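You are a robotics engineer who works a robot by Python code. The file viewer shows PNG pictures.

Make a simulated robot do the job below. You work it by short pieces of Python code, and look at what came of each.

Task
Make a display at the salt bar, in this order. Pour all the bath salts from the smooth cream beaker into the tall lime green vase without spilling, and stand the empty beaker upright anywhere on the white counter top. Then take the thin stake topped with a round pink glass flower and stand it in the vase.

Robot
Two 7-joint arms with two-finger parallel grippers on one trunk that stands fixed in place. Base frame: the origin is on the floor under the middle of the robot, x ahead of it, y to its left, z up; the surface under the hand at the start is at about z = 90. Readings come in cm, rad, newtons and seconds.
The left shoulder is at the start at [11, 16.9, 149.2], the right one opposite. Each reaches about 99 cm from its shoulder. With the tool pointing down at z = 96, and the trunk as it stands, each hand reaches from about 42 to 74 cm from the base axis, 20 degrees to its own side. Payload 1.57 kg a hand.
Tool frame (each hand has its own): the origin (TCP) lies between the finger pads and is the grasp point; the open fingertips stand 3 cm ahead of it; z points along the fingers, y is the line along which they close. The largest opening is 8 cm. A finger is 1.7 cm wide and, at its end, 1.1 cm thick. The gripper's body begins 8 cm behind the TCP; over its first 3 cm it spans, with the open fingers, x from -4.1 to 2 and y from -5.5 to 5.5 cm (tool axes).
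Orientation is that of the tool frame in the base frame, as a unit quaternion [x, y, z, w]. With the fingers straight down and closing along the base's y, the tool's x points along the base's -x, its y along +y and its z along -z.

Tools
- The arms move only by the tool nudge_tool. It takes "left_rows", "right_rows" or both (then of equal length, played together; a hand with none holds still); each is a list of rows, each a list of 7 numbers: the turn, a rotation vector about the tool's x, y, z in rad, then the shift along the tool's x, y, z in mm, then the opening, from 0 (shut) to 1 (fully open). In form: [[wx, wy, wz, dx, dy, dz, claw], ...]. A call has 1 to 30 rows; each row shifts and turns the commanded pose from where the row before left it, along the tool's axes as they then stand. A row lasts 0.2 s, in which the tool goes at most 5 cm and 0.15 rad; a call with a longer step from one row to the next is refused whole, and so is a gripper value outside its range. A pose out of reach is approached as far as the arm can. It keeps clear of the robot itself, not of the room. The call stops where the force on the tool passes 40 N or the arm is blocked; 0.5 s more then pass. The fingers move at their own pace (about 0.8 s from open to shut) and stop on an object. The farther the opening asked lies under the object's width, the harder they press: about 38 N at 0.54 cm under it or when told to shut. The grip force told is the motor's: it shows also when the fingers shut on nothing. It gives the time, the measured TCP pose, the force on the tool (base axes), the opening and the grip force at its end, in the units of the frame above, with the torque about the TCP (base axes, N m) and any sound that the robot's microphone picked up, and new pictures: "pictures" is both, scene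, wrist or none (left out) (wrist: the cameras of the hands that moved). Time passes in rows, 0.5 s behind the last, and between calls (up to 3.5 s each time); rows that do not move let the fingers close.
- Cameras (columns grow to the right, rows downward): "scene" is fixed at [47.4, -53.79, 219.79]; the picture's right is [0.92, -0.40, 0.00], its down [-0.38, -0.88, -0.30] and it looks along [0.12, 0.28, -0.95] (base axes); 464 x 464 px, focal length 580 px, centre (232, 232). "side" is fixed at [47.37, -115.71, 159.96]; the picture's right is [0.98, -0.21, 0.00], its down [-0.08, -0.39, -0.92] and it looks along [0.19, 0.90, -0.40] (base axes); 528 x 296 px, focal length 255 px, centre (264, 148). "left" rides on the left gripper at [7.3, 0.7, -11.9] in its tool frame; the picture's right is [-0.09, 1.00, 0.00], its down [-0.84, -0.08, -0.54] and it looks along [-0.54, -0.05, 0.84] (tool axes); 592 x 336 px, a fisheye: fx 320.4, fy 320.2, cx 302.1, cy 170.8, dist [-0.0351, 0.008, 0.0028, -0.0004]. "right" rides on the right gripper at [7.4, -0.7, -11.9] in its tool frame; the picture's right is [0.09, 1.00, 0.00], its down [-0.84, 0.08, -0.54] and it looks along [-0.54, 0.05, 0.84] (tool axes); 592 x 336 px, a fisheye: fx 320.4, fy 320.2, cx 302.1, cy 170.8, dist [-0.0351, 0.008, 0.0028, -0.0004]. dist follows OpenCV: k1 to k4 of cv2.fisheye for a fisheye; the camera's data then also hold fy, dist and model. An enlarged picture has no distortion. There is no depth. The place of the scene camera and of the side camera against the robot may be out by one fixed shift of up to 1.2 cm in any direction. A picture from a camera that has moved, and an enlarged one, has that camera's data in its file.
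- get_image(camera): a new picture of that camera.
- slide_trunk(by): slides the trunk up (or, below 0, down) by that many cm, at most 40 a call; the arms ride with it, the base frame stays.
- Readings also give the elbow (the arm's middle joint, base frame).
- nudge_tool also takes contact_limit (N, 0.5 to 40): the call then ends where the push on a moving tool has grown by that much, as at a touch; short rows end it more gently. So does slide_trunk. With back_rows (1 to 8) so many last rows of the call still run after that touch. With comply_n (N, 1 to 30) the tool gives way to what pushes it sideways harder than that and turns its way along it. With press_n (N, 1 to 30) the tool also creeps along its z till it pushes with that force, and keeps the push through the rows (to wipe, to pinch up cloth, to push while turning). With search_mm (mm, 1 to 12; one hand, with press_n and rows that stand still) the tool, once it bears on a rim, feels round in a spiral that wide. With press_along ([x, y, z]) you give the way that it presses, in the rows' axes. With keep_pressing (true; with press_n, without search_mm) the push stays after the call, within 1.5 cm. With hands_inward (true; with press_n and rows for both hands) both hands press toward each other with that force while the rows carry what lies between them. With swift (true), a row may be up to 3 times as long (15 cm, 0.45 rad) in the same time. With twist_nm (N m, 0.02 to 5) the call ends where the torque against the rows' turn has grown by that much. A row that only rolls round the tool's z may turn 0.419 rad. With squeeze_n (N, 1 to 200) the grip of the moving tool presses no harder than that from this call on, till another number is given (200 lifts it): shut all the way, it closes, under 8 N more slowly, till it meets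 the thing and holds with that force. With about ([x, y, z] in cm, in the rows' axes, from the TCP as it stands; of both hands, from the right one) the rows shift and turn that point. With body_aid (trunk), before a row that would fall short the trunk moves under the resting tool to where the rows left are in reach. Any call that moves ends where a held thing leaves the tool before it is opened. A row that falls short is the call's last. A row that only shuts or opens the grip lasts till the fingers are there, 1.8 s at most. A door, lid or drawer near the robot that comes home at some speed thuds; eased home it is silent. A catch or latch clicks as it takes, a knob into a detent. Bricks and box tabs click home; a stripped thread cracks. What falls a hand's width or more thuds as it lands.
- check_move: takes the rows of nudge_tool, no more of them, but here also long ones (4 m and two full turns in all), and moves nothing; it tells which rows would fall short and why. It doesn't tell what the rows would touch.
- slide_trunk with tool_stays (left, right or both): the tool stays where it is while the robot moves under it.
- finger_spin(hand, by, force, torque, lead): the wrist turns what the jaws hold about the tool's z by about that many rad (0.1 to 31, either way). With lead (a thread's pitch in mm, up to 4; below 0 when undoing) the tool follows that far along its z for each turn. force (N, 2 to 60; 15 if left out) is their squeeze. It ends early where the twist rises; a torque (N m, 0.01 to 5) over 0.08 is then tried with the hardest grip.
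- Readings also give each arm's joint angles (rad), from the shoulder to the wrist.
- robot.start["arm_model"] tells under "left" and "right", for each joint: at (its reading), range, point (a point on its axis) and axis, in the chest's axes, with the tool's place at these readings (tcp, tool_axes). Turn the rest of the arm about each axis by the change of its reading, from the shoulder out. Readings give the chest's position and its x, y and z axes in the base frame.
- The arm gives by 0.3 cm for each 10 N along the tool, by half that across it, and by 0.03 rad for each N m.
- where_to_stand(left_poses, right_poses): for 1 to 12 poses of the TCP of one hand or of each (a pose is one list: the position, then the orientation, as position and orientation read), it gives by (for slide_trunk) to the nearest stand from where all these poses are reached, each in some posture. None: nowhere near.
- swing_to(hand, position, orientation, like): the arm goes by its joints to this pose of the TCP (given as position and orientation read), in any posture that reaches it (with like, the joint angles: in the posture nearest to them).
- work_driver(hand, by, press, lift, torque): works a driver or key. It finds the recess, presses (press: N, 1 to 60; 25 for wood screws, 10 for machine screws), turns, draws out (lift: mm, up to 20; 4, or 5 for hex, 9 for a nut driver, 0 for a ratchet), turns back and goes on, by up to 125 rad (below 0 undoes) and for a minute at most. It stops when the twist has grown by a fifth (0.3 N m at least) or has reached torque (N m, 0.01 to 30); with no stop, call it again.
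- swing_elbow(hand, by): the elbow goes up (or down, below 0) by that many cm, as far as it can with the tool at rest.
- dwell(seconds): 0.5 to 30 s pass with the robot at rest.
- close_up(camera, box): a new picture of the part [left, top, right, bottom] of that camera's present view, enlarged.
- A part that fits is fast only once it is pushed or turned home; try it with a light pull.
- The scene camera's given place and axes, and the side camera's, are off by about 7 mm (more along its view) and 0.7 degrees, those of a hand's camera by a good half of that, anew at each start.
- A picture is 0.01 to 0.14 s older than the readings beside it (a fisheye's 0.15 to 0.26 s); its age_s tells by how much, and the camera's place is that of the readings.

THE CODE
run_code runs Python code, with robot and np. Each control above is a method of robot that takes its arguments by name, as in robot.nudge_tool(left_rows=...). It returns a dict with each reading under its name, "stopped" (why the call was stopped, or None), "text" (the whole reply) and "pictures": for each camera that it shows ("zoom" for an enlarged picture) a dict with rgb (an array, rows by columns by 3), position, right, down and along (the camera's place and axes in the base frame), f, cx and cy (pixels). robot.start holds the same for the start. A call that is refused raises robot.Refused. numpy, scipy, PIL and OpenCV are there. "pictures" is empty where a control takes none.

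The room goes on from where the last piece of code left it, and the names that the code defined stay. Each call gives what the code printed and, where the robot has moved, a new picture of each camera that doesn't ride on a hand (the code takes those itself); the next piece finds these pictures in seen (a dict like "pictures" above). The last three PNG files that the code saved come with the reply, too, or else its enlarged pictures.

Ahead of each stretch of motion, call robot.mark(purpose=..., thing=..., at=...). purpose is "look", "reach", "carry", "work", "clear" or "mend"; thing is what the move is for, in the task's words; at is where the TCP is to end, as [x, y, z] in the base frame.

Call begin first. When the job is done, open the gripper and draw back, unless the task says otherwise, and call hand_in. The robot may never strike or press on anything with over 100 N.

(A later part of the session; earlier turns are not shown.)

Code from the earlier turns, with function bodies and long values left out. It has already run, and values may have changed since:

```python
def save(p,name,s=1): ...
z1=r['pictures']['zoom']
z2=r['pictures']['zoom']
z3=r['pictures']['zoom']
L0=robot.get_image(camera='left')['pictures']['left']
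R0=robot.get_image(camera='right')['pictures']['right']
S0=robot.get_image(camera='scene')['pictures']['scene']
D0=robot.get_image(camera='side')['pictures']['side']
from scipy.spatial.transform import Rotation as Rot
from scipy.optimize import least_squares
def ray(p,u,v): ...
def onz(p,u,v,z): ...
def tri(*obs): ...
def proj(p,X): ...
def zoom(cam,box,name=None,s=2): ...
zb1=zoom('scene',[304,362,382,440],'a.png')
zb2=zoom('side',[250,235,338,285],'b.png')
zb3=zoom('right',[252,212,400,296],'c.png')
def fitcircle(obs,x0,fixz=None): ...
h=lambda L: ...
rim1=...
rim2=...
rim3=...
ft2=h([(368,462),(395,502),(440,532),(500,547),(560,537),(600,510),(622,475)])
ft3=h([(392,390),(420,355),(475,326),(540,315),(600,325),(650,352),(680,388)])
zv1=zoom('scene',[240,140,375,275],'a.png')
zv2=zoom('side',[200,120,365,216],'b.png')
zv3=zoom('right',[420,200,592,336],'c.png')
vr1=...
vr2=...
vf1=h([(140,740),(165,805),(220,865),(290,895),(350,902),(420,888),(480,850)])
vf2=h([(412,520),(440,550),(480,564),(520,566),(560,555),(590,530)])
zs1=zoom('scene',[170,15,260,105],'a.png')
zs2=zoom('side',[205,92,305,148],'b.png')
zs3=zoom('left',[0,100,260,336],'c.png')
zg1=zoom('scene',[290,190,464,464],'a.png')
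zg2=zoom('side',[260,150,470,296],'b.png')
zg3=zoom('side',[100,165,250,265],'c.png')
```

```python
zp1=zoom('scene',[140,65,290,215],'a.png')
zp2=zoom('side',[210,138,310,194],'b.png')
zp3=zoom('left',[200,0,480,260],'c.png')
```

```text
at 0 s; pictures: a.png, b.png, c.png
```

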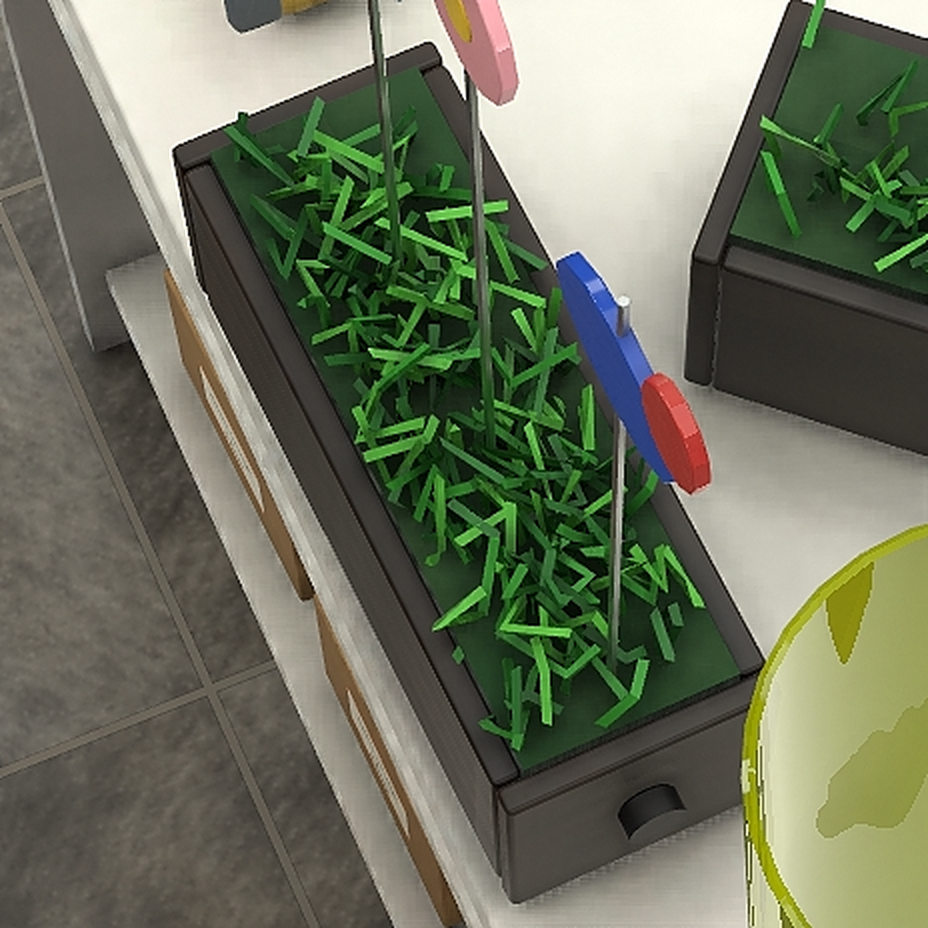

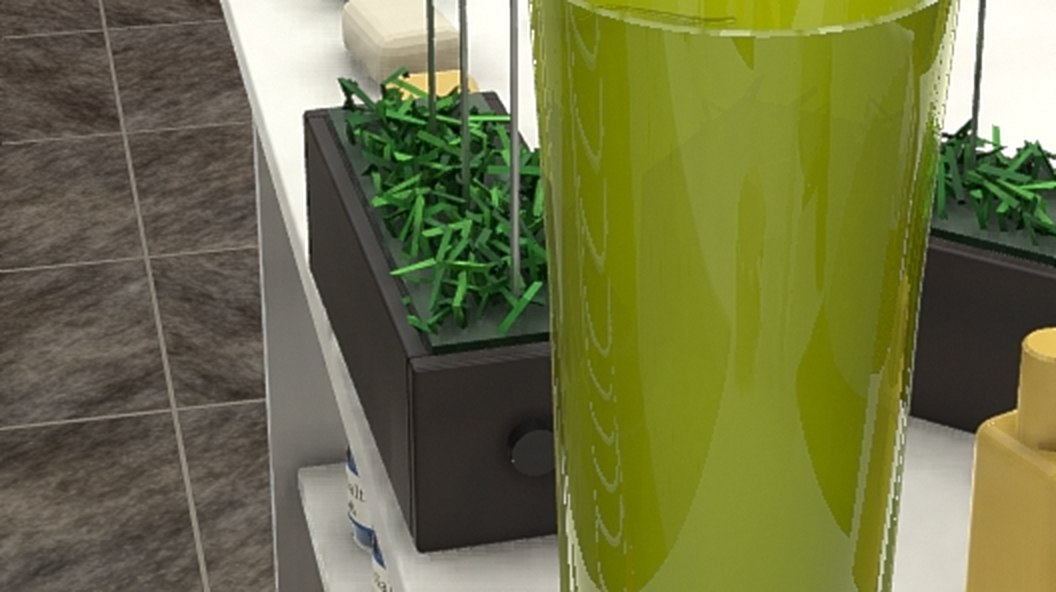

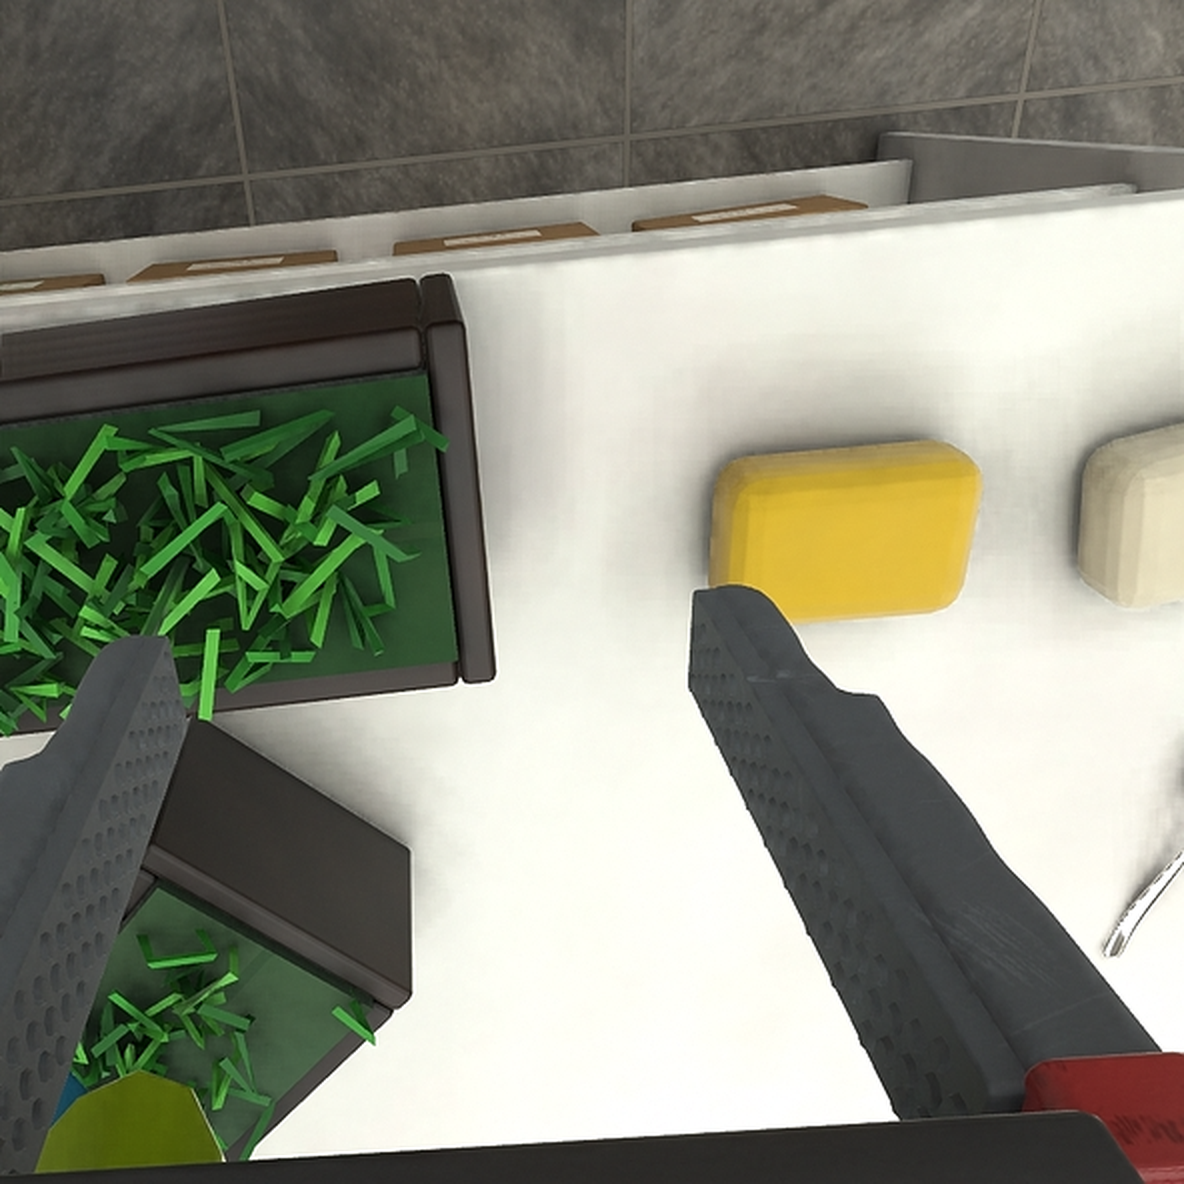

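```python
st=robot.start
def pose(r,hand): return np.array(r[hand+'_position'],float),Rot.from_quat(r[hand+'_orientation']).as_matrix()
pL0,RL0=pose(st,'left'); pR0,RR0=pose(st,'right')
for p in (zb1,zv1,zs1,zg1,zp1,S0,z1): p['cam']='scene'
for p in (zb2,zv2,zs2,zg2,zg3,zp2,D0,z2,z3): p['cam']='side'
for p in (zb3,zv3,R0): p['cam']='right'
for p in (zs3,zp3,L0): p['cam']='left'
for p in (zb3,zv3,R0): p['Rt']=RR0
for p in (zs3,zp3,L0): p['Rt']=RL0
CAMS=['scene','side','left','right']
def corr(p,x):
    i=CAMS.index(p['cam']); t=x[6*i:6*i+3]; w=x[6*i+3:6*i+6]
    if 'Rt' in p: t=p['Rt']@t; w=p['Rt']@w
    M=Rot.from_rotvec(w).as_matrix(); q=dict(p)
    q['position']=p['position']+t
    for k in ('right','down','along'): q[k]=M@p[k]
    return q
F={ 'P1':[(zp1,514,903),(zp2,420,552),(zv3,557,308),(zs3,770,91)],
 'P2':[(zp1,506,808),(zp2,414,368),(zv3,724,455),(zs3,622,148)],
 'P3':[(zp1,174,152),(zp2,305,113),(zp3,464,323)],
 'P4':[(zp1,432,41),(zp2,495,91),(zp3,496,679)],
 'P6':[(zb1,112,738),(zb2,294,549),(zb3,472,215)],
 'P7':[(zv1,818,460),(zv2,698,312),(zs3,481,664)],
 'P8':[(zv1,897,307),(zv2,754,342),(zs3,720,648)],
 'P9':[(zg1,718,771),(zg2,405,552),(zb3,151,737)],
 'P10':[(zg1,693,534),(zb3,636,888)],
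 'pinktop':[(zs1,460,387),(zs2,507,54)],
 'bluetop':[(zp1,623,301),(zs2,564,223)],
 'signT1':[(zg1,715,558),(zg2,363,234)],
 'signT2':[(zg1,857,750),(zg2,466,334)],
 'signB1':[(zb1,750,100),(zb2,757,265)],
 'boardT1':[(zg1,700,56),(zg2,360,16)],
 'boardT2':[(zg1,853,478),(zg2,450,140)],
}
TOOLF=[('tipo',pL0,RL0,zs1,120,560),('tipo',pL0,RL0,zs2,407,358),('tipo',pR0,RR0,zg3,521,562),
('scr',pL0,RL0,zs1,89.5,262),('scr',pL0,RL0,zs2,404,161.5),('scr',pR0,RR0,zg3,476,347.5),
((-0.85,4,3),pR0,RR0,zg3,563,387),((0.85,4,3),pL0,RL0,zp3,693,592),((-0.85,4,3),pL0,RL0,zp3,689,688),((0.85,-4,3),pL0,RL0,zp3,166,637),
((0.85,4,3),pR0,RR0,R0,741,270),((0.85,-4,3),pR0,RR0,R0,429,242)]
CIRC={'brim':([(zb1,rim1),(zb2,rim2),(zb3,rim3)],[68.5,-60.5,4.5,100]),
'bfoot':([(zb2,ft2),(zb3,ft3)],[68.5,-60.5,3.6,90]),
'vrim':([(zv1,vr1),(zv2,vr2)],[74,-24,8.3,124]),
'vfoot':([(zv1,vf1),(zv2,vf2),(zv3,h([(160,398),(200,367),(250,351),(300,350)])),(zs3,h([(540,199),(580,198),(630,212)]))],[74,-24,6.5,90])}
def ang(p,X,u,v):
    o,d=ray(p,u,v); e=X-o; n=np.linalg.norm(e); return np.cross(d,e/n), n
def bundle():
    names=list(F); cn=list(CIRC)
    x0=np.concatenate([np.zeros(24),[0,-4.6,3,0,-5.6,-6.5]]+[tri(*[(p,u/2,v/2) for p,u,v in F[n]])[0] for n in names]+[CIRC[n][1] for n in cn])
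    def res(x):
        out=[]
        for i in range(4):
            out+=list(x[6*i:6*i+3]/(0.8 if i<2 else 0.25))+list(x[6*i+3:6*i+6]/(0.008 if i<2 else 0.005))
        out+=list((x[24:27]-[0,-4.6,3])/[0.05,0.3,0.1])+list((x[27:30]-[0,-5.6,-6.5])/[0.1,0.5,2])
        for j,n in enumerate(names):
            X=x[30+3*j:33+3*j]
            for p,u,v in F[n]:
                e,dist=ang(corr(p,x),X,u/2,v/2); out+=list(e*dist/0.12)
        for k,pp,RR,p,u,v in TOOLF:
            T=x[24:27] if k=='tipo' else x[27:30] if k=='scr' else np.array(k)
            e,dist=ang(corr(p,x),pp+RR@T,u/2,v/2); out+=list(e*dist/0.12)
        o=30+3*len(names); C={}
        for j,n in enumerate(cn):
            c=x[o+4*j:o+4*j+4]; C[n]=c
            for p,pts in CIRC[n][0]:
                q=corr(p,x)
                for u,v in pts:
                    P=onz(q,u,v,c[3]); out.append((np.hypot(P[0]-c[0],P[1]-c[1])-c[2])/0.2)
        out+=list((C['brim'][:2]-C['bfoot'][:2])/0.05)+list((C['vrim'][:2]-C['vfoot'][:2])/0.05)+[(C['vfoot'][3]-C['bfoot'][3])/0.15,(x[32]-C['bfoot'][3])/0.15]
        return np.array(out)
    s=least_squares(res,x0,loss='soft_l1')
    x=s.x; print('cams',x[:24].reshape(4,6),x[24:30],'rms',np.sqrt(np.mean(s.fun**2)),np.abs(s.fun).max())
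    P={n:x[30+3*j:33+3*j] for j,n in enumerate(names)}; o=30+3*len(names)
    P.update({n:x[o+4*j:o+4*j+4] for j,n in enumerate(cn)})
    for n in P: print(n,P[n])
    return x[:24],P
CX,PT=bundle()
```

```text
cams [[ 0.089 -0.68  -0.764  0.    -0.002 -0.006]
 [-0.249 -1.042 -0.032 -0.006 -0.003 -0.012]
 [ 0.246 -0.368 -0.212  0.003  0.003 -0.001]
 [ 0.647  0.426  0.162  0.001 -0.    -0.008]] [ 0.004 -5.006  3.043 -0.004 -5.588 -7.252] rms 0.5099940999637893 3.28341614836783
P1 [ 64.26  -11.32   89.917]
P2 [ 64.198 -11.346  99.814]
P3 [63.23  18.137 99.646]
P4 [73.937 18.523 99.806]
P6 [ 62.883 -63.017  89.732]
P7 [ 87.89  -27.577 106.896]
P8 [ 94.964 -22.465 100.789]
P9 [ 80.26  -69.293  90.587]
P10 [ 86.062 -55.768  90.006]
pinktop [ 68.833   1.307 133.117]
bluetop [ 69.338  -8.776 128.136]
signT1 [ 80.34  -57.196 110.589]
signT2 [ 82.348 -68.948 110.697]
signB1 [ 78.136 -57.682  90.62 ]
boardT1 [ 90.836 -32.663 116.852]
boardT2 [ 86.929 -56.366 117.625]
brim [ 69.134 -60.806   4.59   98.387]
bfoot [ 69.135 -60.814   3.692  90.056]
vrim [ 74.943 -25.093   8.311 123.972]
vfoot [ 74.94  -25.093   6.577  90.549]
at 0 s; pictures: none, as the robot has not moved
```

```python
AM=st['arm_model']; CH=np.array(st['chest position']); CA=np.array(st['chest axes']).T
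def fk(hand,q,dz=0,full=False):
    m=AM[hand]; R=np.eye(3); t=np.zeros(3); pts=[]
    for i in range(7):
        p=np.array(m['point'][i]); Ri=Rot.from_rotvec(np.array(m['axis'][i])*(q[i]-m['at'][i])).as_matrix()
        pts.append(R@p+t)
        t=R@(p-Ri@p)+t; R=R@Ri
    P=CH+[0,0,dz]+CA@(R@np.array(m['tcp'])+t); M=CA@R@np.array(m['tool_axes']).T
    if full: return P,M,np.array([CH+[0,0,dz]+CA@p for p in pts])
    return P,M
def ik(hand,P,M,q0,dz=0,w=0.3):
    rg=np.array(AM[hand]['range']); sc=np.array([1,3,2,4,1,3,1.])
    def res(q):
        p,R=fk(hand,q,dz); return np.concatenate([p-P,20*Rot.from_matrix(R@M.T).as_rotvec(),w*sc*(q-q0)])
    s=least_squares(res,np.clip(q0,rg[:,0]+0.011,rg[:,1]-0.011),bounds=(rg[:,0]+0.01,rg[:,1]-0.01))
    return s.x,np.linalg.norm(s.fun[:3]),np.linalg.norm(s.fun[3:6])/20
print(fk('right',st['right_joint angles']),fk('left',st['left_joint angles']))
C=lambda p:corr(p,CX)
salt1=h([(408,262),(480,283),(550,345),(592,400),(603,480),(580,575),(520,645),(420,675),(330,660),(300,295),(350,272)])
print('salt',fitcircle([(C(zb1),salt1),(C(zb2),h([(497,260),(440,262),(545,266),(585,292),(410,285)])),(C(zb3),h([(537,620),(510,618),(590,612)]))],[69,-60.8,3.5,93]))
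# flower
for n,a,b in [('yellow',(450,531),(501,141)),('disc top',(462,437),(507,80))]:
    print(n,tri((C(zs1),a[0]/2,a[1]/2),(C(zs2),b[0]/2,b[1]/2)))
def ony(p,u,v,y):
    o,d=ray(p,u,v); return o+d*(y-o[1])/d[1]
def onx(p,u,v,x):
    o,d=ray(p,u,v); return o+d*(x-o[0])/d[0]
print('disc bottom',ony(C(zs2),511/2,204/2,0.5),'stem',ony(C(zs2),518/2,590/2,1.3),ony(C(zp2),466/2,195/2,1.3))
print('stem in scene',onz(C(zp1),490/2,445/2,100.5),onx(C(zs3),280/2,897/2,68.9),onx(C(zs3),940/2,250/2,68.9))
print('disc outline',np.array([onx(C(zs1),u/2,v/2,68.4) for u,v in [(390,366),(383,397),(395,470),(425,570),(463,632),(522,691),(528,665),(519,603),(490,520),(455,440),(420,390)]]))
print('thick',np.linalg.norm(np.array([519,603])-[545,592])/2/zs1['f']*106)
def Rtool(z,y):
    z=np.array(z,float); z/=np.linalg.norm(z); y=np.array(y,float); y-=z*(y@z); y/=np.linalg.norm(y); return np.stack([np.cross(y,z),y,z],1)
def ps(P,M): return list(map(float,P))+list(map(float,Rot.from_matrix(M).as_quat()))
d2r=np.pi/180
for hand,az in (('left',-20),('left',-60),('right',0),('right',30)):
  for pit in (0,20,30,45,60,90):
    z=[np.cos(pit*d2r)*np.cos(az*d2r),np.cos(pit*d2r)*np.sin(az*d2r),-np.sin(pit*d2r)]
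    M=Rtool(z,[-np.sin(az*d2r),np.cos(az*d2r),0])
    out=[]
    for zz in (150,160,166):
        r=robot.where_to_stand(**{hand+'_poses':[ps([75,-25,zz],M)]}); out.append(r.get('by'))
    print(hand,az,pit,out)
print(r)
```

```text
(array([ 37.143, -67.76 , 118.895]), array([[-1.   ,  0.001,  0.001],
       [ 0.001,  1.   ,  0.002],
       [-0.001,  0.002, -1.   ]])) (array([ 65.328,  17.1  , 118.852]), array([[-1.   , -0.003,  0.004],
       [-0.003,  1.   , -0.004],
       [-0.004, -0.004, -1.   ]]))
salt (array([ 69.179, -60.824,   3.463,  92.585]), np.float64(0.06045926959222016))
yellow (array([ 68.503,   1.265, 129.182]), [0.004983964728926237, 0.004983964728940895])
disc top (array([ 68.771,   1.126, 131.986]), [0.014615389609164538, 0.014615389609173213])
disc bottom [ 68.779   0.5   126.442] stem [ 69.023   1.3   106.88 ] [ 69.006   1.3   101.985]
stem in scene [ 69.149   1.673 100.5  ] [ 68.9     1.421 125.919] [ 68.9     1.881 102.604]
disc outline [[ 68.4     3.484 131.096]
 [ 68.4     3.943 129.598]
 [ 68.4     3.569 127.932]
 [ 68.4     2.335 126.559]
 [ 68.4     0.583 127.092]
 [ 68.4    -2.129 129.16 ]
 [ 68.4    -2.44  130.418]
 [ 68.4    -2.119 131.83 ]
 [ 68.4    -0.934 132.609]
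 [ 68.4     0.527 132.913]
 [ 68.4     2.073 132.27 ]]
thick 0.5001514195180736
left -20 0 [0.0, 0.0, None]
left -20 20 [0.0, None, None]
left -20 30 [None, None, None]
left -20 45 [None, None, None]
left -20 60 [None, None, None]
left -20 90 [None, None, None]
left -60 0 [0.0, 0.0, None]
left -60 20 [0.0, None, None]
left -60 30 [None, None, None]
left -60 45 [None, None, None]
left -60 60 [None, None, None]
left -60 90 [None, None, None]
right 0 0 [0.0, 0.0, 0.0]
right 0 20 [0.0, 0.0, None]
right 0 30 [0.0, None, None]
right 0 45 [0.0, None, None]
right 0 60 [None, None, None]
right 0 90 [None, None, None]
right 30 0 [0.0, 0.0, 0.0]
right 30 20 [0.0, 0.0, None]
right 30 30 [0.0, None, None]
right 30 45 [None, None, None]
right 30 60 [None, None, None]
right 30 90 [None, None, None]
{'stopped': None, 'text': 'by: None', 'by': None, 'pictures': {}}
at 0 s; pictures: scene, side
```

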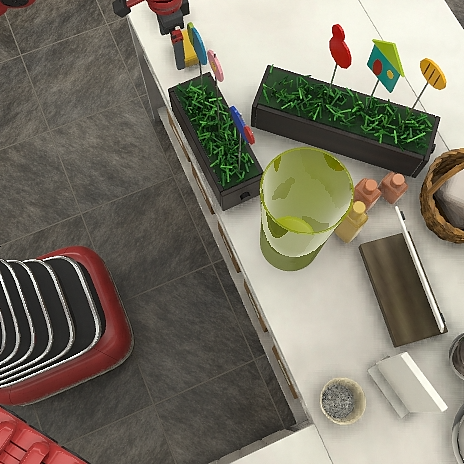

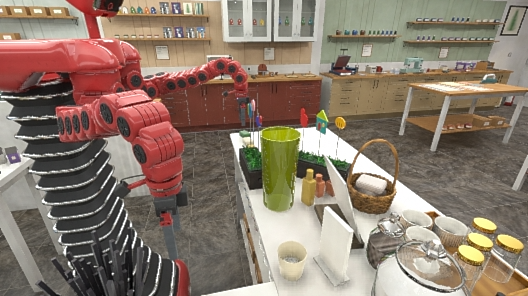

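```python
BC=np.array([69.15,-60.8,98.5]); BR=4.55; BH=8.6; TAP=6*d2r; DEP=1.3
VC=np.array([74.95,-25.1,124.0]); VR=8.3
# beaker frame: x = pinch direction, z = axis, origin rim centre
T_p=np.array([BR-0.13-DEP*np.tan(TAP),0,-DEP]); T_R=Rtool([-np.sin(TAP),0,-np.cos(TAP)],[1,0,0])
def Rb(az,tilt): return Rot.from_euler('z',az*d2r).as_matrix()@Rot.from_euler('y',-tilt*d2r).as_matrix()
def tool_from_rim(c,az,tilt):
    B=Rb(az,tilt); return np.array(c)+B@T_p,B@T_R
def tool_from_lip(l,az,tilt):
    B=Rb(az,tilt); return tool_from_rim(np.array(l)+B@[BR,0,0],az,tilt)
qR=np.array(st['right_joint angles'])
for az in (0,45,90):
    P,M=tool_from_rim(BC,az,0); print('grasp',az,P,ik('right',P,M,qR),robot.where_to_stand(right_poses=[ps(P,M)])['by'])
for dz in (0,-10,-20):
  for az in (0,30,50,70,90):
    q=qR.copy(); out=[]
    for tilt in (30,60,80,100,115,130):
        P,M=tool_from_lip(VC+[0,0,3],az,tilt)
        for k in range(2): q,e1,e2=ik('right',P,M,q,dz)
        out.append(round(e1+20*e2,1))
    print(dz,az,out,q,fk('right',q,dz,True)[2][[3,5]].ravel())
for az in (0,30,50,70,90):
    print(az,robot.where_to_stand(right_poses=[ps(*tool_from_lip(VC+[0,0,3],az,t)) for t in (45,80,100,115,130)])['by'])
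```

```text
grasp 0 [ 73.433 -60.8    97.2  ] (array([ 0.722,  0.415, -0.067,  0.134, -0.087, -0.486,  0.952]), np.float64(9.28057710167881), np.float64(0.41369680389538194)) None
grasp 45 [ 72.179 -57.771  97.2  ] (array([ 0.685,  0.413, -0.07 ,  0.133, -0.131, -0.492,  0.202]), np.float64(7.137672178751817), np.float64(0.3227202940264091)) None
grasp 90 [ 69.15  -56.517  97.2  ] (array([ 0.696,  0.41 , -0.07 ,  0.133, -0.124, -0.499, -0.588]), np.float64(4.613705557173054), np.float64(0.21147363926538806)) None
0 0 [np.float64(3.8), np.float64(0.0), np.float64(0.0), np.float64(0.0), np.float64(0.0), np.float64(0.0)] [ 0.187  0.206  0.137  0.576  0.234 -0.24   1.776] [ 39.216 -26.044 108.224  52.445 -25.108 122.578]
0 30 [np.float64(3.9), np.float64(0.0), np.float64(0.0), np.float64(0.0), np.float64(0.0), np.float64(0.0)] [ 0.864  0.238 -0.204  0.33   1.678 -0.36   0.272] [ 39.997 -33.021 111.107  55.458 -36.353 122.58 ]
0 50 [np.float64(4.1), np.float64(0.0), np.float64(0.0), np.float64(0.0), np.float64(0.0), np.float64(0.0)] [ 0.758  0.322 -0.078  0.164  2.074 -0.495  0.013] [ 42.344 -38.291 116.554  60.482 -42.341 122.581]
0 70 [np.float64(4.4), np.float64(2.8), np.float64(2.2), np.float64(2.1), np.float64(2.5), np.float64(3.1)] [ 0.599  0.431  0.043 -0.041  2.071 -0.668 -0.204] [ 45.777 -40.018 126.677  64.323 -44.964 123.029]
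0 90 [np.float64(5.0), np.float64(6.9), np.float64(8.2), np.float64(9.4), np.float64(10.1), np.float64(10.6)] [ 0.64   0.425  0.002 -0.019  2.073 -0.671  0.029] [ 45.857 -39.875 125.982  64.777 -44.17  123.673]
-10 0 [np.float64(7.2), np.float64(0.0), np.float64(0.0), np.float64(0.0), np.float64(0.0), np.float64(0.0)] [ 0.142  0.293  0.217  0.597  0.261 -0.346  1.944] [ 44.094 -28.878 105.316  52.444 -25.108 122.578]
-10 30 [np.float64(7.4), np.float64(0.0), np.float64(0.0), np.float64(0.0), np.float64(0.0), np.float64(0.0)] [ 0.67   0.335 -0.019  0.401  1.56  -0.294  0.912] [ 43.125 -38.084 107.523  55.461 -36.355 122.578]
-10 50 [np.float64(7.8), np.float64(2.2), np.float64(0.0), np.float64(0.0), np.float64(0.0), np.float64(0.0)] [ 0.628  0.382  0.025  0.201  2.145 -0.446  0.3  ] [ 44.426 -39.52  111.813  60.483 -42.341 122.58 ]
-10 70 [np.float64(8.8), np.float64(5.8), np.float64(4.4), np.float64(3.1), np.float64(2.3), np.float64(1.9)] [ 0.601  0.493  0.035 -0.047  2.12  -0.647 -0.06 ] [ 46.608 -40.26  122.851  65.46  -45.381 122.542]
-10 90 [np.float64(10.7), np.float64(9.9), np.float64(10.3), np.float64(10.2), np.float64(9.8), np.float64(9.3)] [ 0.595  0.485  0.022 -0.042  2.158 -0.671  0.138] [ 47.077 -39.555 122.092  66.036 -44.274 122.021]
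-20 0 [np.float64(13.3), np.float64(3.6), np.float64(0.0), np.float64(0.0), np.float64(0.0), np.float64(0.0)] [ 0.223  0.398  0.124  0.588  0.327 -0.442  1.832] [ 49.601 -28.884 103.616  52.445 -25.108 122.578]
-20 30 [np.float64(13.8), np.float64(5.7), np.float64(0.0), np.float64(0.0), np.float64(0.0), np.float64(0.0)] [ 0.548  0.428  0.102  0.411  1.418 -0.291  1.332] [ 45.135 -40.266 106.456  55.463 -36.357 122.577]
-20 50 [np.float64(14.5), np.float64(8.2), np.float64(3.5), np.float64(0.0), np.float64(0.0), np.float64(0.0)] [ 0.558  0.461  0.084  0.184  2.131 -0.426  0.474] [ 45.967 -40.295 109.664  60.484 -42.341 122.579]
-20 70 [np.float64(15.7), np.float64(11.3), np.float64(8.3), np.float64(5.6), np.float64(3.9), np.float64(2.5)] [ 0.609  0.555  0.026 -0.053  2.165 -0.61   0.08 ] [ 46.382 -40.004 119.134  65.021 -45.03  122.143]
-20 90 [np.float64(17.4), np.float64(15.0), np.float64(13.7), np.float64(12.4), np.float64(11.1), np.float64(9.6)] [ 0.581  0.544  0.023 -0.058  2.229 -0.646  0.251] [ 47.198 -39.006 118.068  65.965 -43.813 120.598]
0 0.0
30 0.0
50 None
70 None
90 None
at 0 s; pictures: scene, side
```

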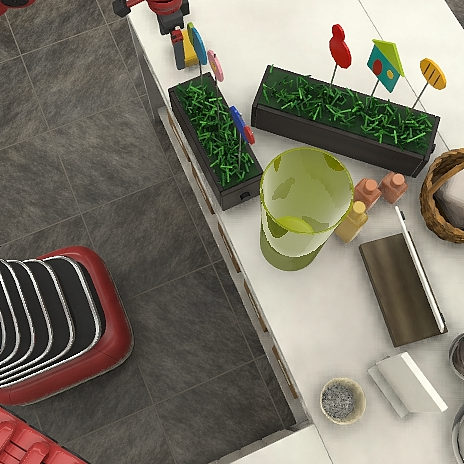

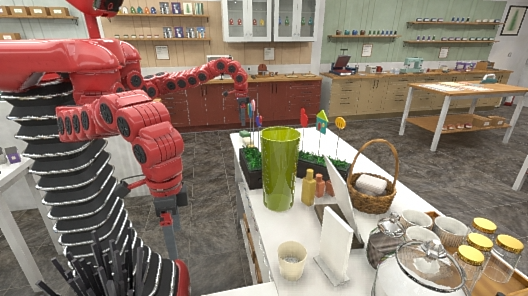

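```python
def set_pinch(alpha,d0):
    global T_p,T_R
    a=alpha*d2r; n=np.array([np.cos(TAP),0,-np.sin(TAP)]); g=np.array([-np.sin(TAP),0,-np.cos(TAP)]); t=np.array([0,-1.,0])
    t0=(d0*np.tan(a)+0.88/np.cos(a)-3*np.sin(a)-0.8*np.cos(a))/2; ext=t0+3*np.sin(a)+0.8*np.cos(a)
    sag=4.25-np.sqrt(4.25**2-ext**2); gap=sag+0.25
    T_p=np.array([BR,0,0])+g*d0+t*t0-n*gap/2; T_R=Rtool(np.cos(a)*g+np.sin(a)*t,n)
    return t0,ext,gap
for alpha in (30,35,40,45,50):
    print('alpha',alpha,np.array(set_pinch(alpha,0.4)))
    for az in (55,70,85):
        P,M=tool_from_rim(BC,az,0); q=qR
        for k in range(3): q,e1,e2=ik('right',P,M,q)
        print('  ',az,P,q,round(e1+20*e2,2),robot.where_to_stand(right_poses=[ps(P,M)])['by'])
set_pinch(45,0.4)
for az in (60,75,90,105):
    q=np.array([0.7,0.41,-0.07,0.13,-0.1,-0.3,0]); print('az',az)
    for tilt,hh in ((0,12),(30,11),(60,7),(80,4),(100,3),(115,3),(130,3),(140,3)):
        P,M=tool_from_lip(VC+[0,0,hh],az,tilt)
        for k in range(2): q,e1,e2=ik('right',P,M,q)
        print('  ',tilt,round(e1+20*e2,1),q,fk('right',q,0,True)[2][[3,5]].ravel())
```

```text
alpha 30 [-0.473  1.72   0.614]
   55 [ 71.173 -57.086  98.134] [ 0.671  0.393 -0.07   0.133 -0.177 -0.383  0.046] 2.47 -30.0
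   70 [ 70.143 -56.689  98.134] [ 0.731  0.393 -0.059  0.135  0.009 -0.39  -0.314] 1.02 -20.0
   85 [ 69.045 -56.572  98.134] [ 0.797  0.393 -0.048  0.133  0.197 -0.406 -0.678] 0.74 -20.0
alpha 35 [-0.511  1.865  0.681]
   55 [ 71.123 -57.092  98.138] [ 0.669  0.387 -0.07   0.133 -0.189 -0.357  0.053] 1.13 -20.0
   70 [ 70.096 -56.707  98.138] [ 0.868  0.382 -0.154  0.135 -0.057 -0.363 -0.299] 0.0 -20.0
   85 [ 69.004 -56.602  98.138] [ 0.931  0.382 -0.128  0.133  0.191 -0.381 -0.703] 0.0 -20.0
alpha 40 [-0.528  2.013  0.757]
   55 [ 71.087 -57.112  98.142] [ 0.723  0.375 -0.114  0.138 -0.257 -0.333  0.082] 0.0 -20.0
   70 [ 70.067 -56.737  98.142] [ 1.04   0.356 -0.276  0.145 -0.174 -0.336 -0.289] 0.0 -20.0
   85 [ 68.984 -56.638  98.142] [ 1.085  0.365 -0.223  0.133  0.16  -0.351 -0.733] 0.0 -20.0
alpha 45 [-0.521  2.166  0.843]
   55 [ 71.068 -57.152  98.146] [ 0.873  0.335 -0.232  0.177 -0.412 -0.328  0.082] 0.0 -20.0
   70 [ 70.059 -56.779  98.146] [ 1.13   0.33  -0.33   0.157 -0.213 -0.311 -0.335] 0.0 -10.0
   85 [ 68.987 -56.681  98.146] [ 1.165  0.347 -0.258  0.136  0.202 -0.326 -0.81 ] 0.0 -20.0
alpha 50 [-0.483  2.329  0.945]
   55 [ 71.07  -57.215  98.152] [ 0.911  0.306 -0.26   0.204 -0.452 -0.308  0.04 ] 0.0 -10.0
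   70 [ 70.077 -56.84   98.152] [ 1.186  0.306 -0.356  0.168 -0.198 -0.283 -0.413] 0.0 -10.0
   85 [ 69.02  -56.735  98.152] [ 1.205  0.329 -0.261  0.142  0.295 -0.307 -0.919] 0.0 -10.0
az 60
   0 0.0 [-0.271  0.545  0.053  0.269 -0.601 -0.671  0.183] [ 51.765  -5.559 138.182  66.447  -8.379 150.766]
   30 0.0 [-0.467  0.555  0.369  0.308  0.066 -0.671  0.457] [ 49.335 -12.132 138.582  62.07  -15.962 152.902]
   60 0.0 [-0.428  0.475  0.618  0.333  0.936 -0.574  0.935] [ 43.839 -23.042 133.288  57.496 -23.887 147.24 ]
   80 0.0 [-0.158  0.385  0.618  0.397  1.317 -0.452  1.354] [ 40.139 -31.687 128.348  54.951 -28.299 140.635]
   100 0.0 [-0.029  0.32   0.618  0.416  1.459 -0.313  1.57 ] [ 36.552 -35.354 125.038  53.175 -31.375 134.505]
   115 0.0 [ 0.02   0.278  0.605  0.414  1.516 -0.212  1.668] [ 34.781 -36.341 122.657  52.482 -32.577 130.025]
   130 0.0 [ 0.067  0.243  0.552  0.409  1.556 -0.125  1.705] [ 34.133 -36.477 119.475  52.392 -32.732 125.339]
   140 0.0 [ 0.113  0.228  0.484  0.411  1.532 -0.079  1.736] [ 34.337 -36.079 116.696  52.673 -32.247 122.258]
az 75
   0 0.0 [ 0.78   0.636 -0.604  0.195 -0.274 -0.636  0.549] [ 46.369 -18.303 142.196  62.409 -11.152 150.767]
   30 0.0 [ 0.934  0.594 -0.575  0.281  0.066 -0.638  0.785] [ 46.55  -25.634 140.222  60.144 -19.608 152.902]
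   60 0.0 [ 1.065  0.456 -0.618  0.356  0.15  -0.609  0.853] [ 45.279 -28.987 132.226  57.776 -28.445 147.24 ]
   80 0.0 [ 1.111  0.344 -0.618  0.389  0.269 -0.582  0.818] [ 43.96  -29.085 126.234  56.459 -33.363 140.635]
   100 0.0 [ 1.184  0.269 -0.592  0.375  0.518 -0.523  0.83 ] [ 42.067 -30.365 121.895  55.539 -36.794 134.506]
   115 0.0 [ 1.225  0.228 -0.559  0.349  0.737 -0.469  0.819] [ 40.657 -31.114 118.996  55.18  -38.133 130.027]
   130 0.0 [ 1.235  0.197 -0.51   0.311  1.009 -0.413  0.749] [ 39.37  -31.456 116.043  55.134 -38.307 125.342]
   140 0.0 [ 1.214  0.185 -0.466  0.278  1.244 -0.377  0.648] [ 38.684 -31.432 114.116  55.278 -37.766 122.261]
az 90
   0 1.7 [ 0.881  0.604 -0.618  0.258 -0.131 -0.671  0.283] [ 46.273 -21.771 140.353  60.566 -15.065 151.869]
   30 0.0 [ 0.967  0.568 -0.527  0.308  0.335 -0.66   0.591] [ 46.776 -29.305 138.951  59.226 -23.627 152.902]
   60 0.0 [ 1.062  0.492 -0.469  0.306  0.686 -0.584  0.752] [ 45.508 -35.769 133.649  59.227 -32.776 147.24 ]
   80 0.0 [ 1.102  0.425 -0.43   0.291  0.89  -0.532  0.752] [ 44.072 -38.315 128.306  59.227 -37.867 140.635]
   100 0.0 [ 1.102  0.383 -0.362  0.254  1.171 -0.476  0.708] [ 42.628 -40.256 124.262  59.227 -41.419 134.507]
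   115 0.0 [ 1.078  0.356 -0.312  0.219  1.403 -0.444  0.64 ] [ 41.776 -40.705 121.49   59.227 -42.805 130.028]
   130 0.0 [ 1.041  0.327 -0.271  0.185  1.639 -0.424  0.548] [ 41.122 -40.025 118.615  59.226 -42.986 125.342]
   140 0.0 [ 1.012  0.306 -0.253  0.163  1.794 -0.418  0.485] [ 40.799 -38.979 116.755  59.226 -42.426 122.262]
az 105
   0 2.2 [ 1.024  0.598 -0.618  0.28   0.164 -0.671  0.1  ] [ 45.279 -26.819 140.023  58.815 -19.798 152.245]
   30 0.0 [ 1.015  0.58  -0.459  0.275  0.693 -0.636  0.397] [ 45.931 -33.932 140.145  59.38  -27.746 152.902]
   60 0.0 [ 0.974  0.53  -0.315  0.218  1.093 -0.575  0.438] [ 45.653 -39.462 136.54   61.748 -36.582 147.24 ]
   80 0.0 [ 0.919  0.489 -0.219  0.166  1.336 -0.55   0.366] [ 45.224 -41.667 132.67   63.066 -41.5   140.636]
   100 0.0 [ 0.814  0.469 -0.102  0.09   1.604 -0.551  0.254] [ 45.018 -42.501 130.488  63.985 -44.931 134.509]
   115 0.0 [ 0.693  0.465 -0.002  0.017  1.789 -0.576  0.162] [ 45.273 -42.004 130.003  64.341 -46.27  130.03 ]
   130 0.4 [ 0.624  0.448  0.046 -0.03   1.95  -0.595  0.161] [ 45.385 -41.145 128.336  64.023 -46.228 125.412]
   140 0.5 [ 0.614  0.428  0.043 -0.042  2.061 -0.598  0.207] [ 45.367 -40.499 126.365  63.792 -45.633 122.381]
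at 0 s; pictures: scene, side
```

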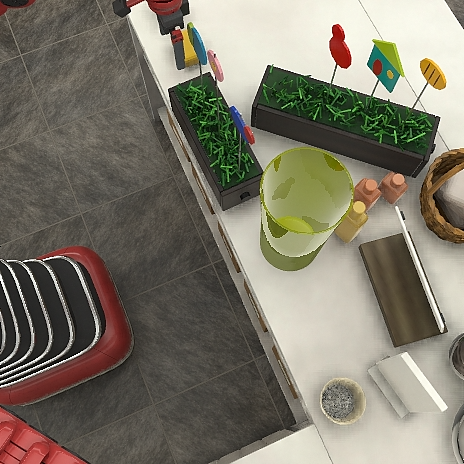

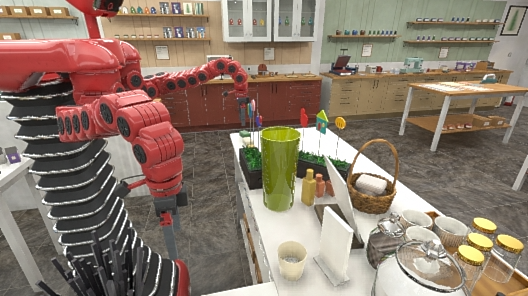

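```python
from scipy.spatial.transform import Slerp, RotationSpline
from scipy.interpolate import CubicSpline, PchipInterpolator
def rows_from(P0,M0,poses,claws):
    rows=[]
    if np.isscalar(claws): claws=[claws]*len(poses)
    for (P,M),c in zip(poses,claws):
        rows.append([*map(float,Rot.from_matrix(M0.T@M).as_rotvec()),*map(float,10*M0.T@(P-P0)),float(c)]); P0,M0=P,M
    return rows
def path(keys,step=3.5,turn=0.11,ease=(True,True),n=None):
    Ps=np.array([k[0] for k in keys],float); Rs=Rot.from_matrix([k[1] for k in keys])
    seg=[max(np.linalg.norm(Ps[i+1]-Ps[i])/step,(Rs[i].inv()*Rs[i+1]).magnitude()/turn,1e-3) for i in range(len(keys)-1)]
    t=np.concatenate([[0],np.cumsum(seg)]); fp=PchipInterpolator(t,Ps)
    Q=Rs.as_quat()
    for i in range(1,len(Q)):
        if Q[i]@Q[i-1]<0: Q[i]*=-1
    fq=PchipInterpolator(t,Q)
    if n is None: n=max(2,int(np.ceil(t[-1]+sum(ease)*1.0)))
    v=np.ones(n)
    for i in range(n):
        if ease[0]: v[i]=min(v[i],(i+1)/3)
        if ease[1]: v[i]=min(v[i],(n-i)/3)
    s=np.cumsum(v)/v.sum()*t[-1]
    return [(fp(u),Rot.from_quat(fq(u)).as_matrix()) for u in s]
for alpha in (35,40,45):
  set_pinch(alpha,0.4)
  for az in (70,80):
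    G=tool_from_rim(BC,az,0); pre=(G[0]-G[1][:,2]*8+[0,0,1],G[1])
    poses=path([(pR0,RR0),pre,G],step=5,turn=0.15,ease=(False,False))
    r=robot.check_move(right_rows=rows_from(pR0,RR0,poses,0.5)); print(alpha,az,len(poses),r['text'])
print(r.keys())
```

```text
35 70 9 right hand would fall short: row 2, 3, 4, 5, 6 (row 2: joint 3, 6 at its end (1 is at the shoulder); short by 2.3 cm and 0.052 rad; another posture of the arm reaches the last pose; with body_aid the robot looks for a place from which the rows are in reach)
35 80 9 right hand would fall short: row 3 (row 3: joint 3, 6 at its end (1 is at the shoulder); short by 3.4 cm and 0.07 rad; another posture of the arm reaches the last pose; with body_aid the robot looks for a place from which the rows are in reach)
40 70 9 right hand would fall short: row 2, 3, 4, 5, 6, 7 (row 2: joint 3, 6 at its end (1 is at the shoulder); short by 3.9 cm and 0.122 rad; another posture of the arm reaches the last pose; with body_aid the robot looks for a place from which the rows are in reach)
40 80 9 right hand would fall short: row 2, 3, 4 (row 2: joint 3, 6 at its end (1 is at the shoulder); short by 1.9 cm and 0.052 rad; another posture of the arm reaches the last pose; with body_aid the robot looks for a place from which the rows are in reach)
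45 70 9 right hand would fall short: row 2, 3, 4, 5, 6, 7, 8 (row 2: joint 3, 6 at its end (1 is at the shoulder); short by 4.9 cm and 0.157 rad; another posture of the arm reaches the last pose; with body_aid the robot looks for a place from which the rows are in reach)
45 80 9 right hand would fall short: row 2, 3, 4, 5, 6 (row 2: joint 3, 6 at its end (1 is at the shoulder); short by 3.2 cm and 0.105 rad; another posture of the arm reaches the last pose; with body_aid the robot looks for a place from which the rows are in reach)
dict_keys(['stopped', 'text', 'right hand would fall short', 'pictures'])
at 0 s; pictures: scene, side
```

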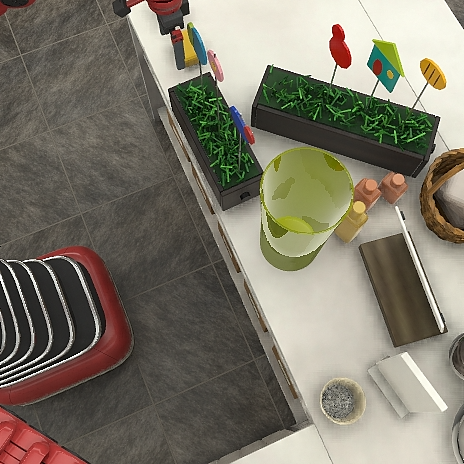

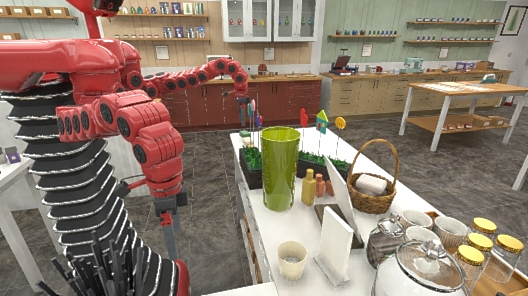

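```python
print(set_pinch(40,0.6))
AZ0=75
G=tool_from_rim(BC,AZ0,0); pre=(G[0]-G[1][:,2]*7+[0,0,1],G[1])
def wrist(Pm): return Pm[0]-Pm[1][:,2]*21.5
def arcpath(hand,A,B,n=6):
    # the wrist goes round the shoulder axis
    sh=np.array([11,16.9 if hand=='left' else -16.9,0]); a=wrist(A)-sh; b=wrist(B)-sh
    ca=np.array([np.hypot(*a[:2]),np.arctan2(a[1],a[0]),a[2]]); cb=np.array([np.hypot(*b[:2]),np.arctan2(b[1],b[0]),b[2]])
    sl=Slerp([0,1],Rot.from_matrix([A[1],B[1]])); out=[]
    for s in np.linspace(0,1,n+1):
        c=ca+(cb-ca)*s; M=sl(s).as_matrix(); out.append((sh+[c[0]*np.cos(c[1]),c[0]*np.sin(c[1]),c[2]]+M[:,2]*21.5,M))
    return out
app=arcpath('right',(pR0,RR0),pre)
print(np.array([a[0] for a in app]))
def pour_keys(azp):
    K=[tool_from_rim(BC+[-0.5,0.5,6],AZ0,0),tool_from_rim([69.5,-54,120],AZ0+3,0),tool_from_rim([72,-43,133.5],AZ0+8,8),
       tool_from_lip(VC+[0,-9,10],azp,30),tool_from_lip(VC+[0,-1,6.5],azp,55)]
    K+=[tool_from_lip(VC+[0,1,hh],azp,t) for t,hh in ((70,4.5),(85,3),(100,3),(115,3),(130,3),(140,3))]
    return K
for azp in (80,90,100):
    poses=app[1:]+[G]+pour_keys(azp)
    r=robot.check_move(right_rows=rows_from(pR0,RR0,poses,0.5)); print(azp,len(poses),r['text'])
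q=qR
for P,M in app[1:]+[G]+pour_keys(90):
    for k in range(2): q,e1,e2=ik('right',P,M,q)
    print(P,round(e1+20*e2,1),q)
```

```text
(np.float64(-0.4444900951180135), np.float64(2.096708288436787), np.float64(0.8032021487237797))
[[ 37.37  -67.96  118.59 ]
 [ 42.966 -66.061 115.495]
 [ 48.263 -64.049 112.697]
 [ 53.214 -61.933 110.189]
 [ 57.776 -59.719 107.961]
 [ 61.909 -57.416 105.997]
 [ 65.578 -55.03  104.278]]
80 18 every row is in reach
90 18 every row is in reach
100 18 every row is in reach
[ 42.966 -66.061 115.495] 0.0 [ 1.739  0.577 -0.471  0.058  0.191 -0.598 -0.709]
[ 48.263 -64.049 112.697] 0.0 [ 1.719  0.548 -0.512  0.059  0.149 -0.542 -0.593]
[ 53.214 -61.933 110.189] 0.0 [ 1.684  0.515 -0.544  0.057  0.072 -0.483 -0.489]
[ 57.776 -59.719 107.961] 0.0 [ 1.637  0.481 -0.566  0.053 -0.033 -0.422 -0.387]
[ 61.909 -57.416 105.997] 0.0 [ 1.579  0.445 -0.581  0.049 -0.166 -0.361 -0.276]
[ 65.578 -55.03  104.278] 0.0 [ 1.512  0.405 -0.59   0.046 -0.341 -0.303 -0.143]
[ 69.779 -56.736  97.945] 0.0 [ 1.052  0.374 -0.253  0.113 -0.039 -0.312 -0.43 ]
[ 69.279 -56.236 103.945] 0.0 [ 1.27   0.418 -0.429  0.075 -0.18  -0.319 -0.252]
[ 69.915 -49.909 119.445] 0.0 [ 1.462  0.565 -0.618  0.079  0.022 -0.409 -0.014]
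[ 72.062 -38.851 133.52 ] 0.0 [ 1.325  0.636 -0.551  0.187  0.338 -0.576  0.182]
[ 74.506 -26.342 137.839] 0.0 [ 1.097  0.635 -0.43   0.186  0.688 -0.576  0.382]
[ 74.506 -20.691 137.258] 0.0 [ 1.142  0.574 -0.473  0.195  0.849 -0.518  0.578]
[ 74.506 -20.624 136.427] 0.0 [ 1.17   0.515 -0.478  0.195  0.937 -0.489  0.585]
[ 74.506 -22.795 135.557] 0.0 [ 1.163  0.456 -0.433  0.191  1.09  -0.476  0.54 ]
[ 74.506 -25.054 135.603] 0.0 [ 1.122  0.417 -0.366  0.178  1.304 -0.463  0.5  ]
[ 74.506 -27.248 135.063] 0.0 [ 1.07   0.381 -0.305  0.157  1.531 -0.453  0.436]
[ 74.506 -29.227 133.974] 0.0 [ 1.016  0.347 -0.258  0.13   1.761 -0.451  0.358]
[ 74.506 -30.36  132.977] 0.0 [ 0.979  0.325 -0.238  0.112  1.911 -0.453  0.308]
at 0 s; pictures: scene, side
```

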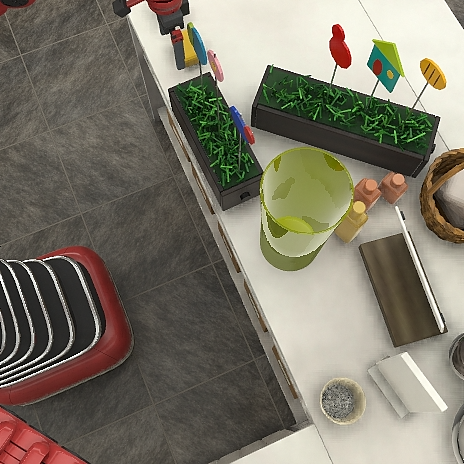

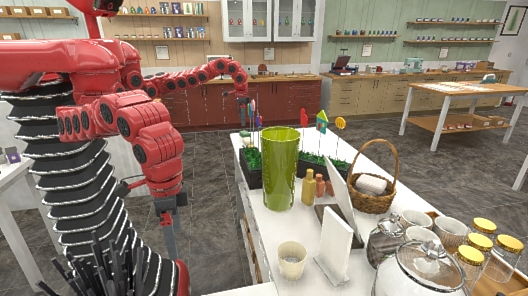

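```python
CMD={'right':(pR0,RR0),'left':(pL0,RL0)}; LAST={}
def go(hand,poses,claws,**kw):
    rows=rows_from(*CMD[hand],poses,claws)
    r=robot.nudge_tool(**{hand+'_rows':rows},**kw)
    P,M=pose(r,hand)
    print('stopped',r['stopped'],'rows',len(rows),'err',P-poses[-1][0],Rot.from_matrix(M@poses[-1][1].T).as_rotvec())
    print('\n'.join(l for l in r['text'].split('\n') if not l.startswith(('left_' if hand=='right' else 'right_','chest axes'))))
    CMD[hand]=poses[-1] if r['stopped'] is None else (P,M); LAST[hand]=r
    return r
def hzoom(hand,box,name=None,s=2):
    z=zoom(hand,box,name,s); z['cam']=hand; z['Rt']=pose(LAST[hand],hand)[1]; return z
def himg(hand,name=None):
    z=robot.get_image(camera=hand)['pictures'][hand]; z['cam']=hand; z['Rt']=pose(LAST[hand],hand)[1]
    if name: save(z,name,2)
    return z
def fzoom(cam,box,name=None,s=2):
    z=zoom(cam,box,name,s); z['cam']=cam; return z
poses=path(app,step=3.5)
print(robot.check_move(right_rows=rows_from(pR0,RR0,poses,0.5))['text'])
robot.mark(purpose='reach',thing='smooth cream beaker',at=list(map(float,G[0])))
r=go('right',poses,np.linspace(1,0.42,len(poses)+1)[1:])
R1=himg('right','a.png')
zc2=fzoom('side',[225,190,375,285],'b.png')
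zc1=fzoom('scene',[270,320,390,440],'c.png')
```

```text
every row is in reach
stopped None rows 12 err [-0.038  0.04   0.212] [ 0.002 -0.004  0.002]
time: 3.8
right_position: [65.54, -54.99, 104.49]
right_orientation: [0.104, 0.932, -0.092, 0.334]
right_contact_force: [0.2, 0.1, 0.7]
right_moment: [-0.01, -0.04, 0.02]
right_opening: 3.35
right_grip_force: 0.0
right_joint angles: [1.368, 0.234, -0.546, 0.251, -0.51, -0.429, -0.597]
right_elbow: [36.27, -35.17, 119.68]
right joints allow a turn about the tool's z of: [3.491, -2.443]
trunk travel left (down, up): [-80.5, 8.5]
chest position: [0.5, 0.01, 140.66]
at 4 s; pictures: scene, side, a.png, b.png, c.png
```

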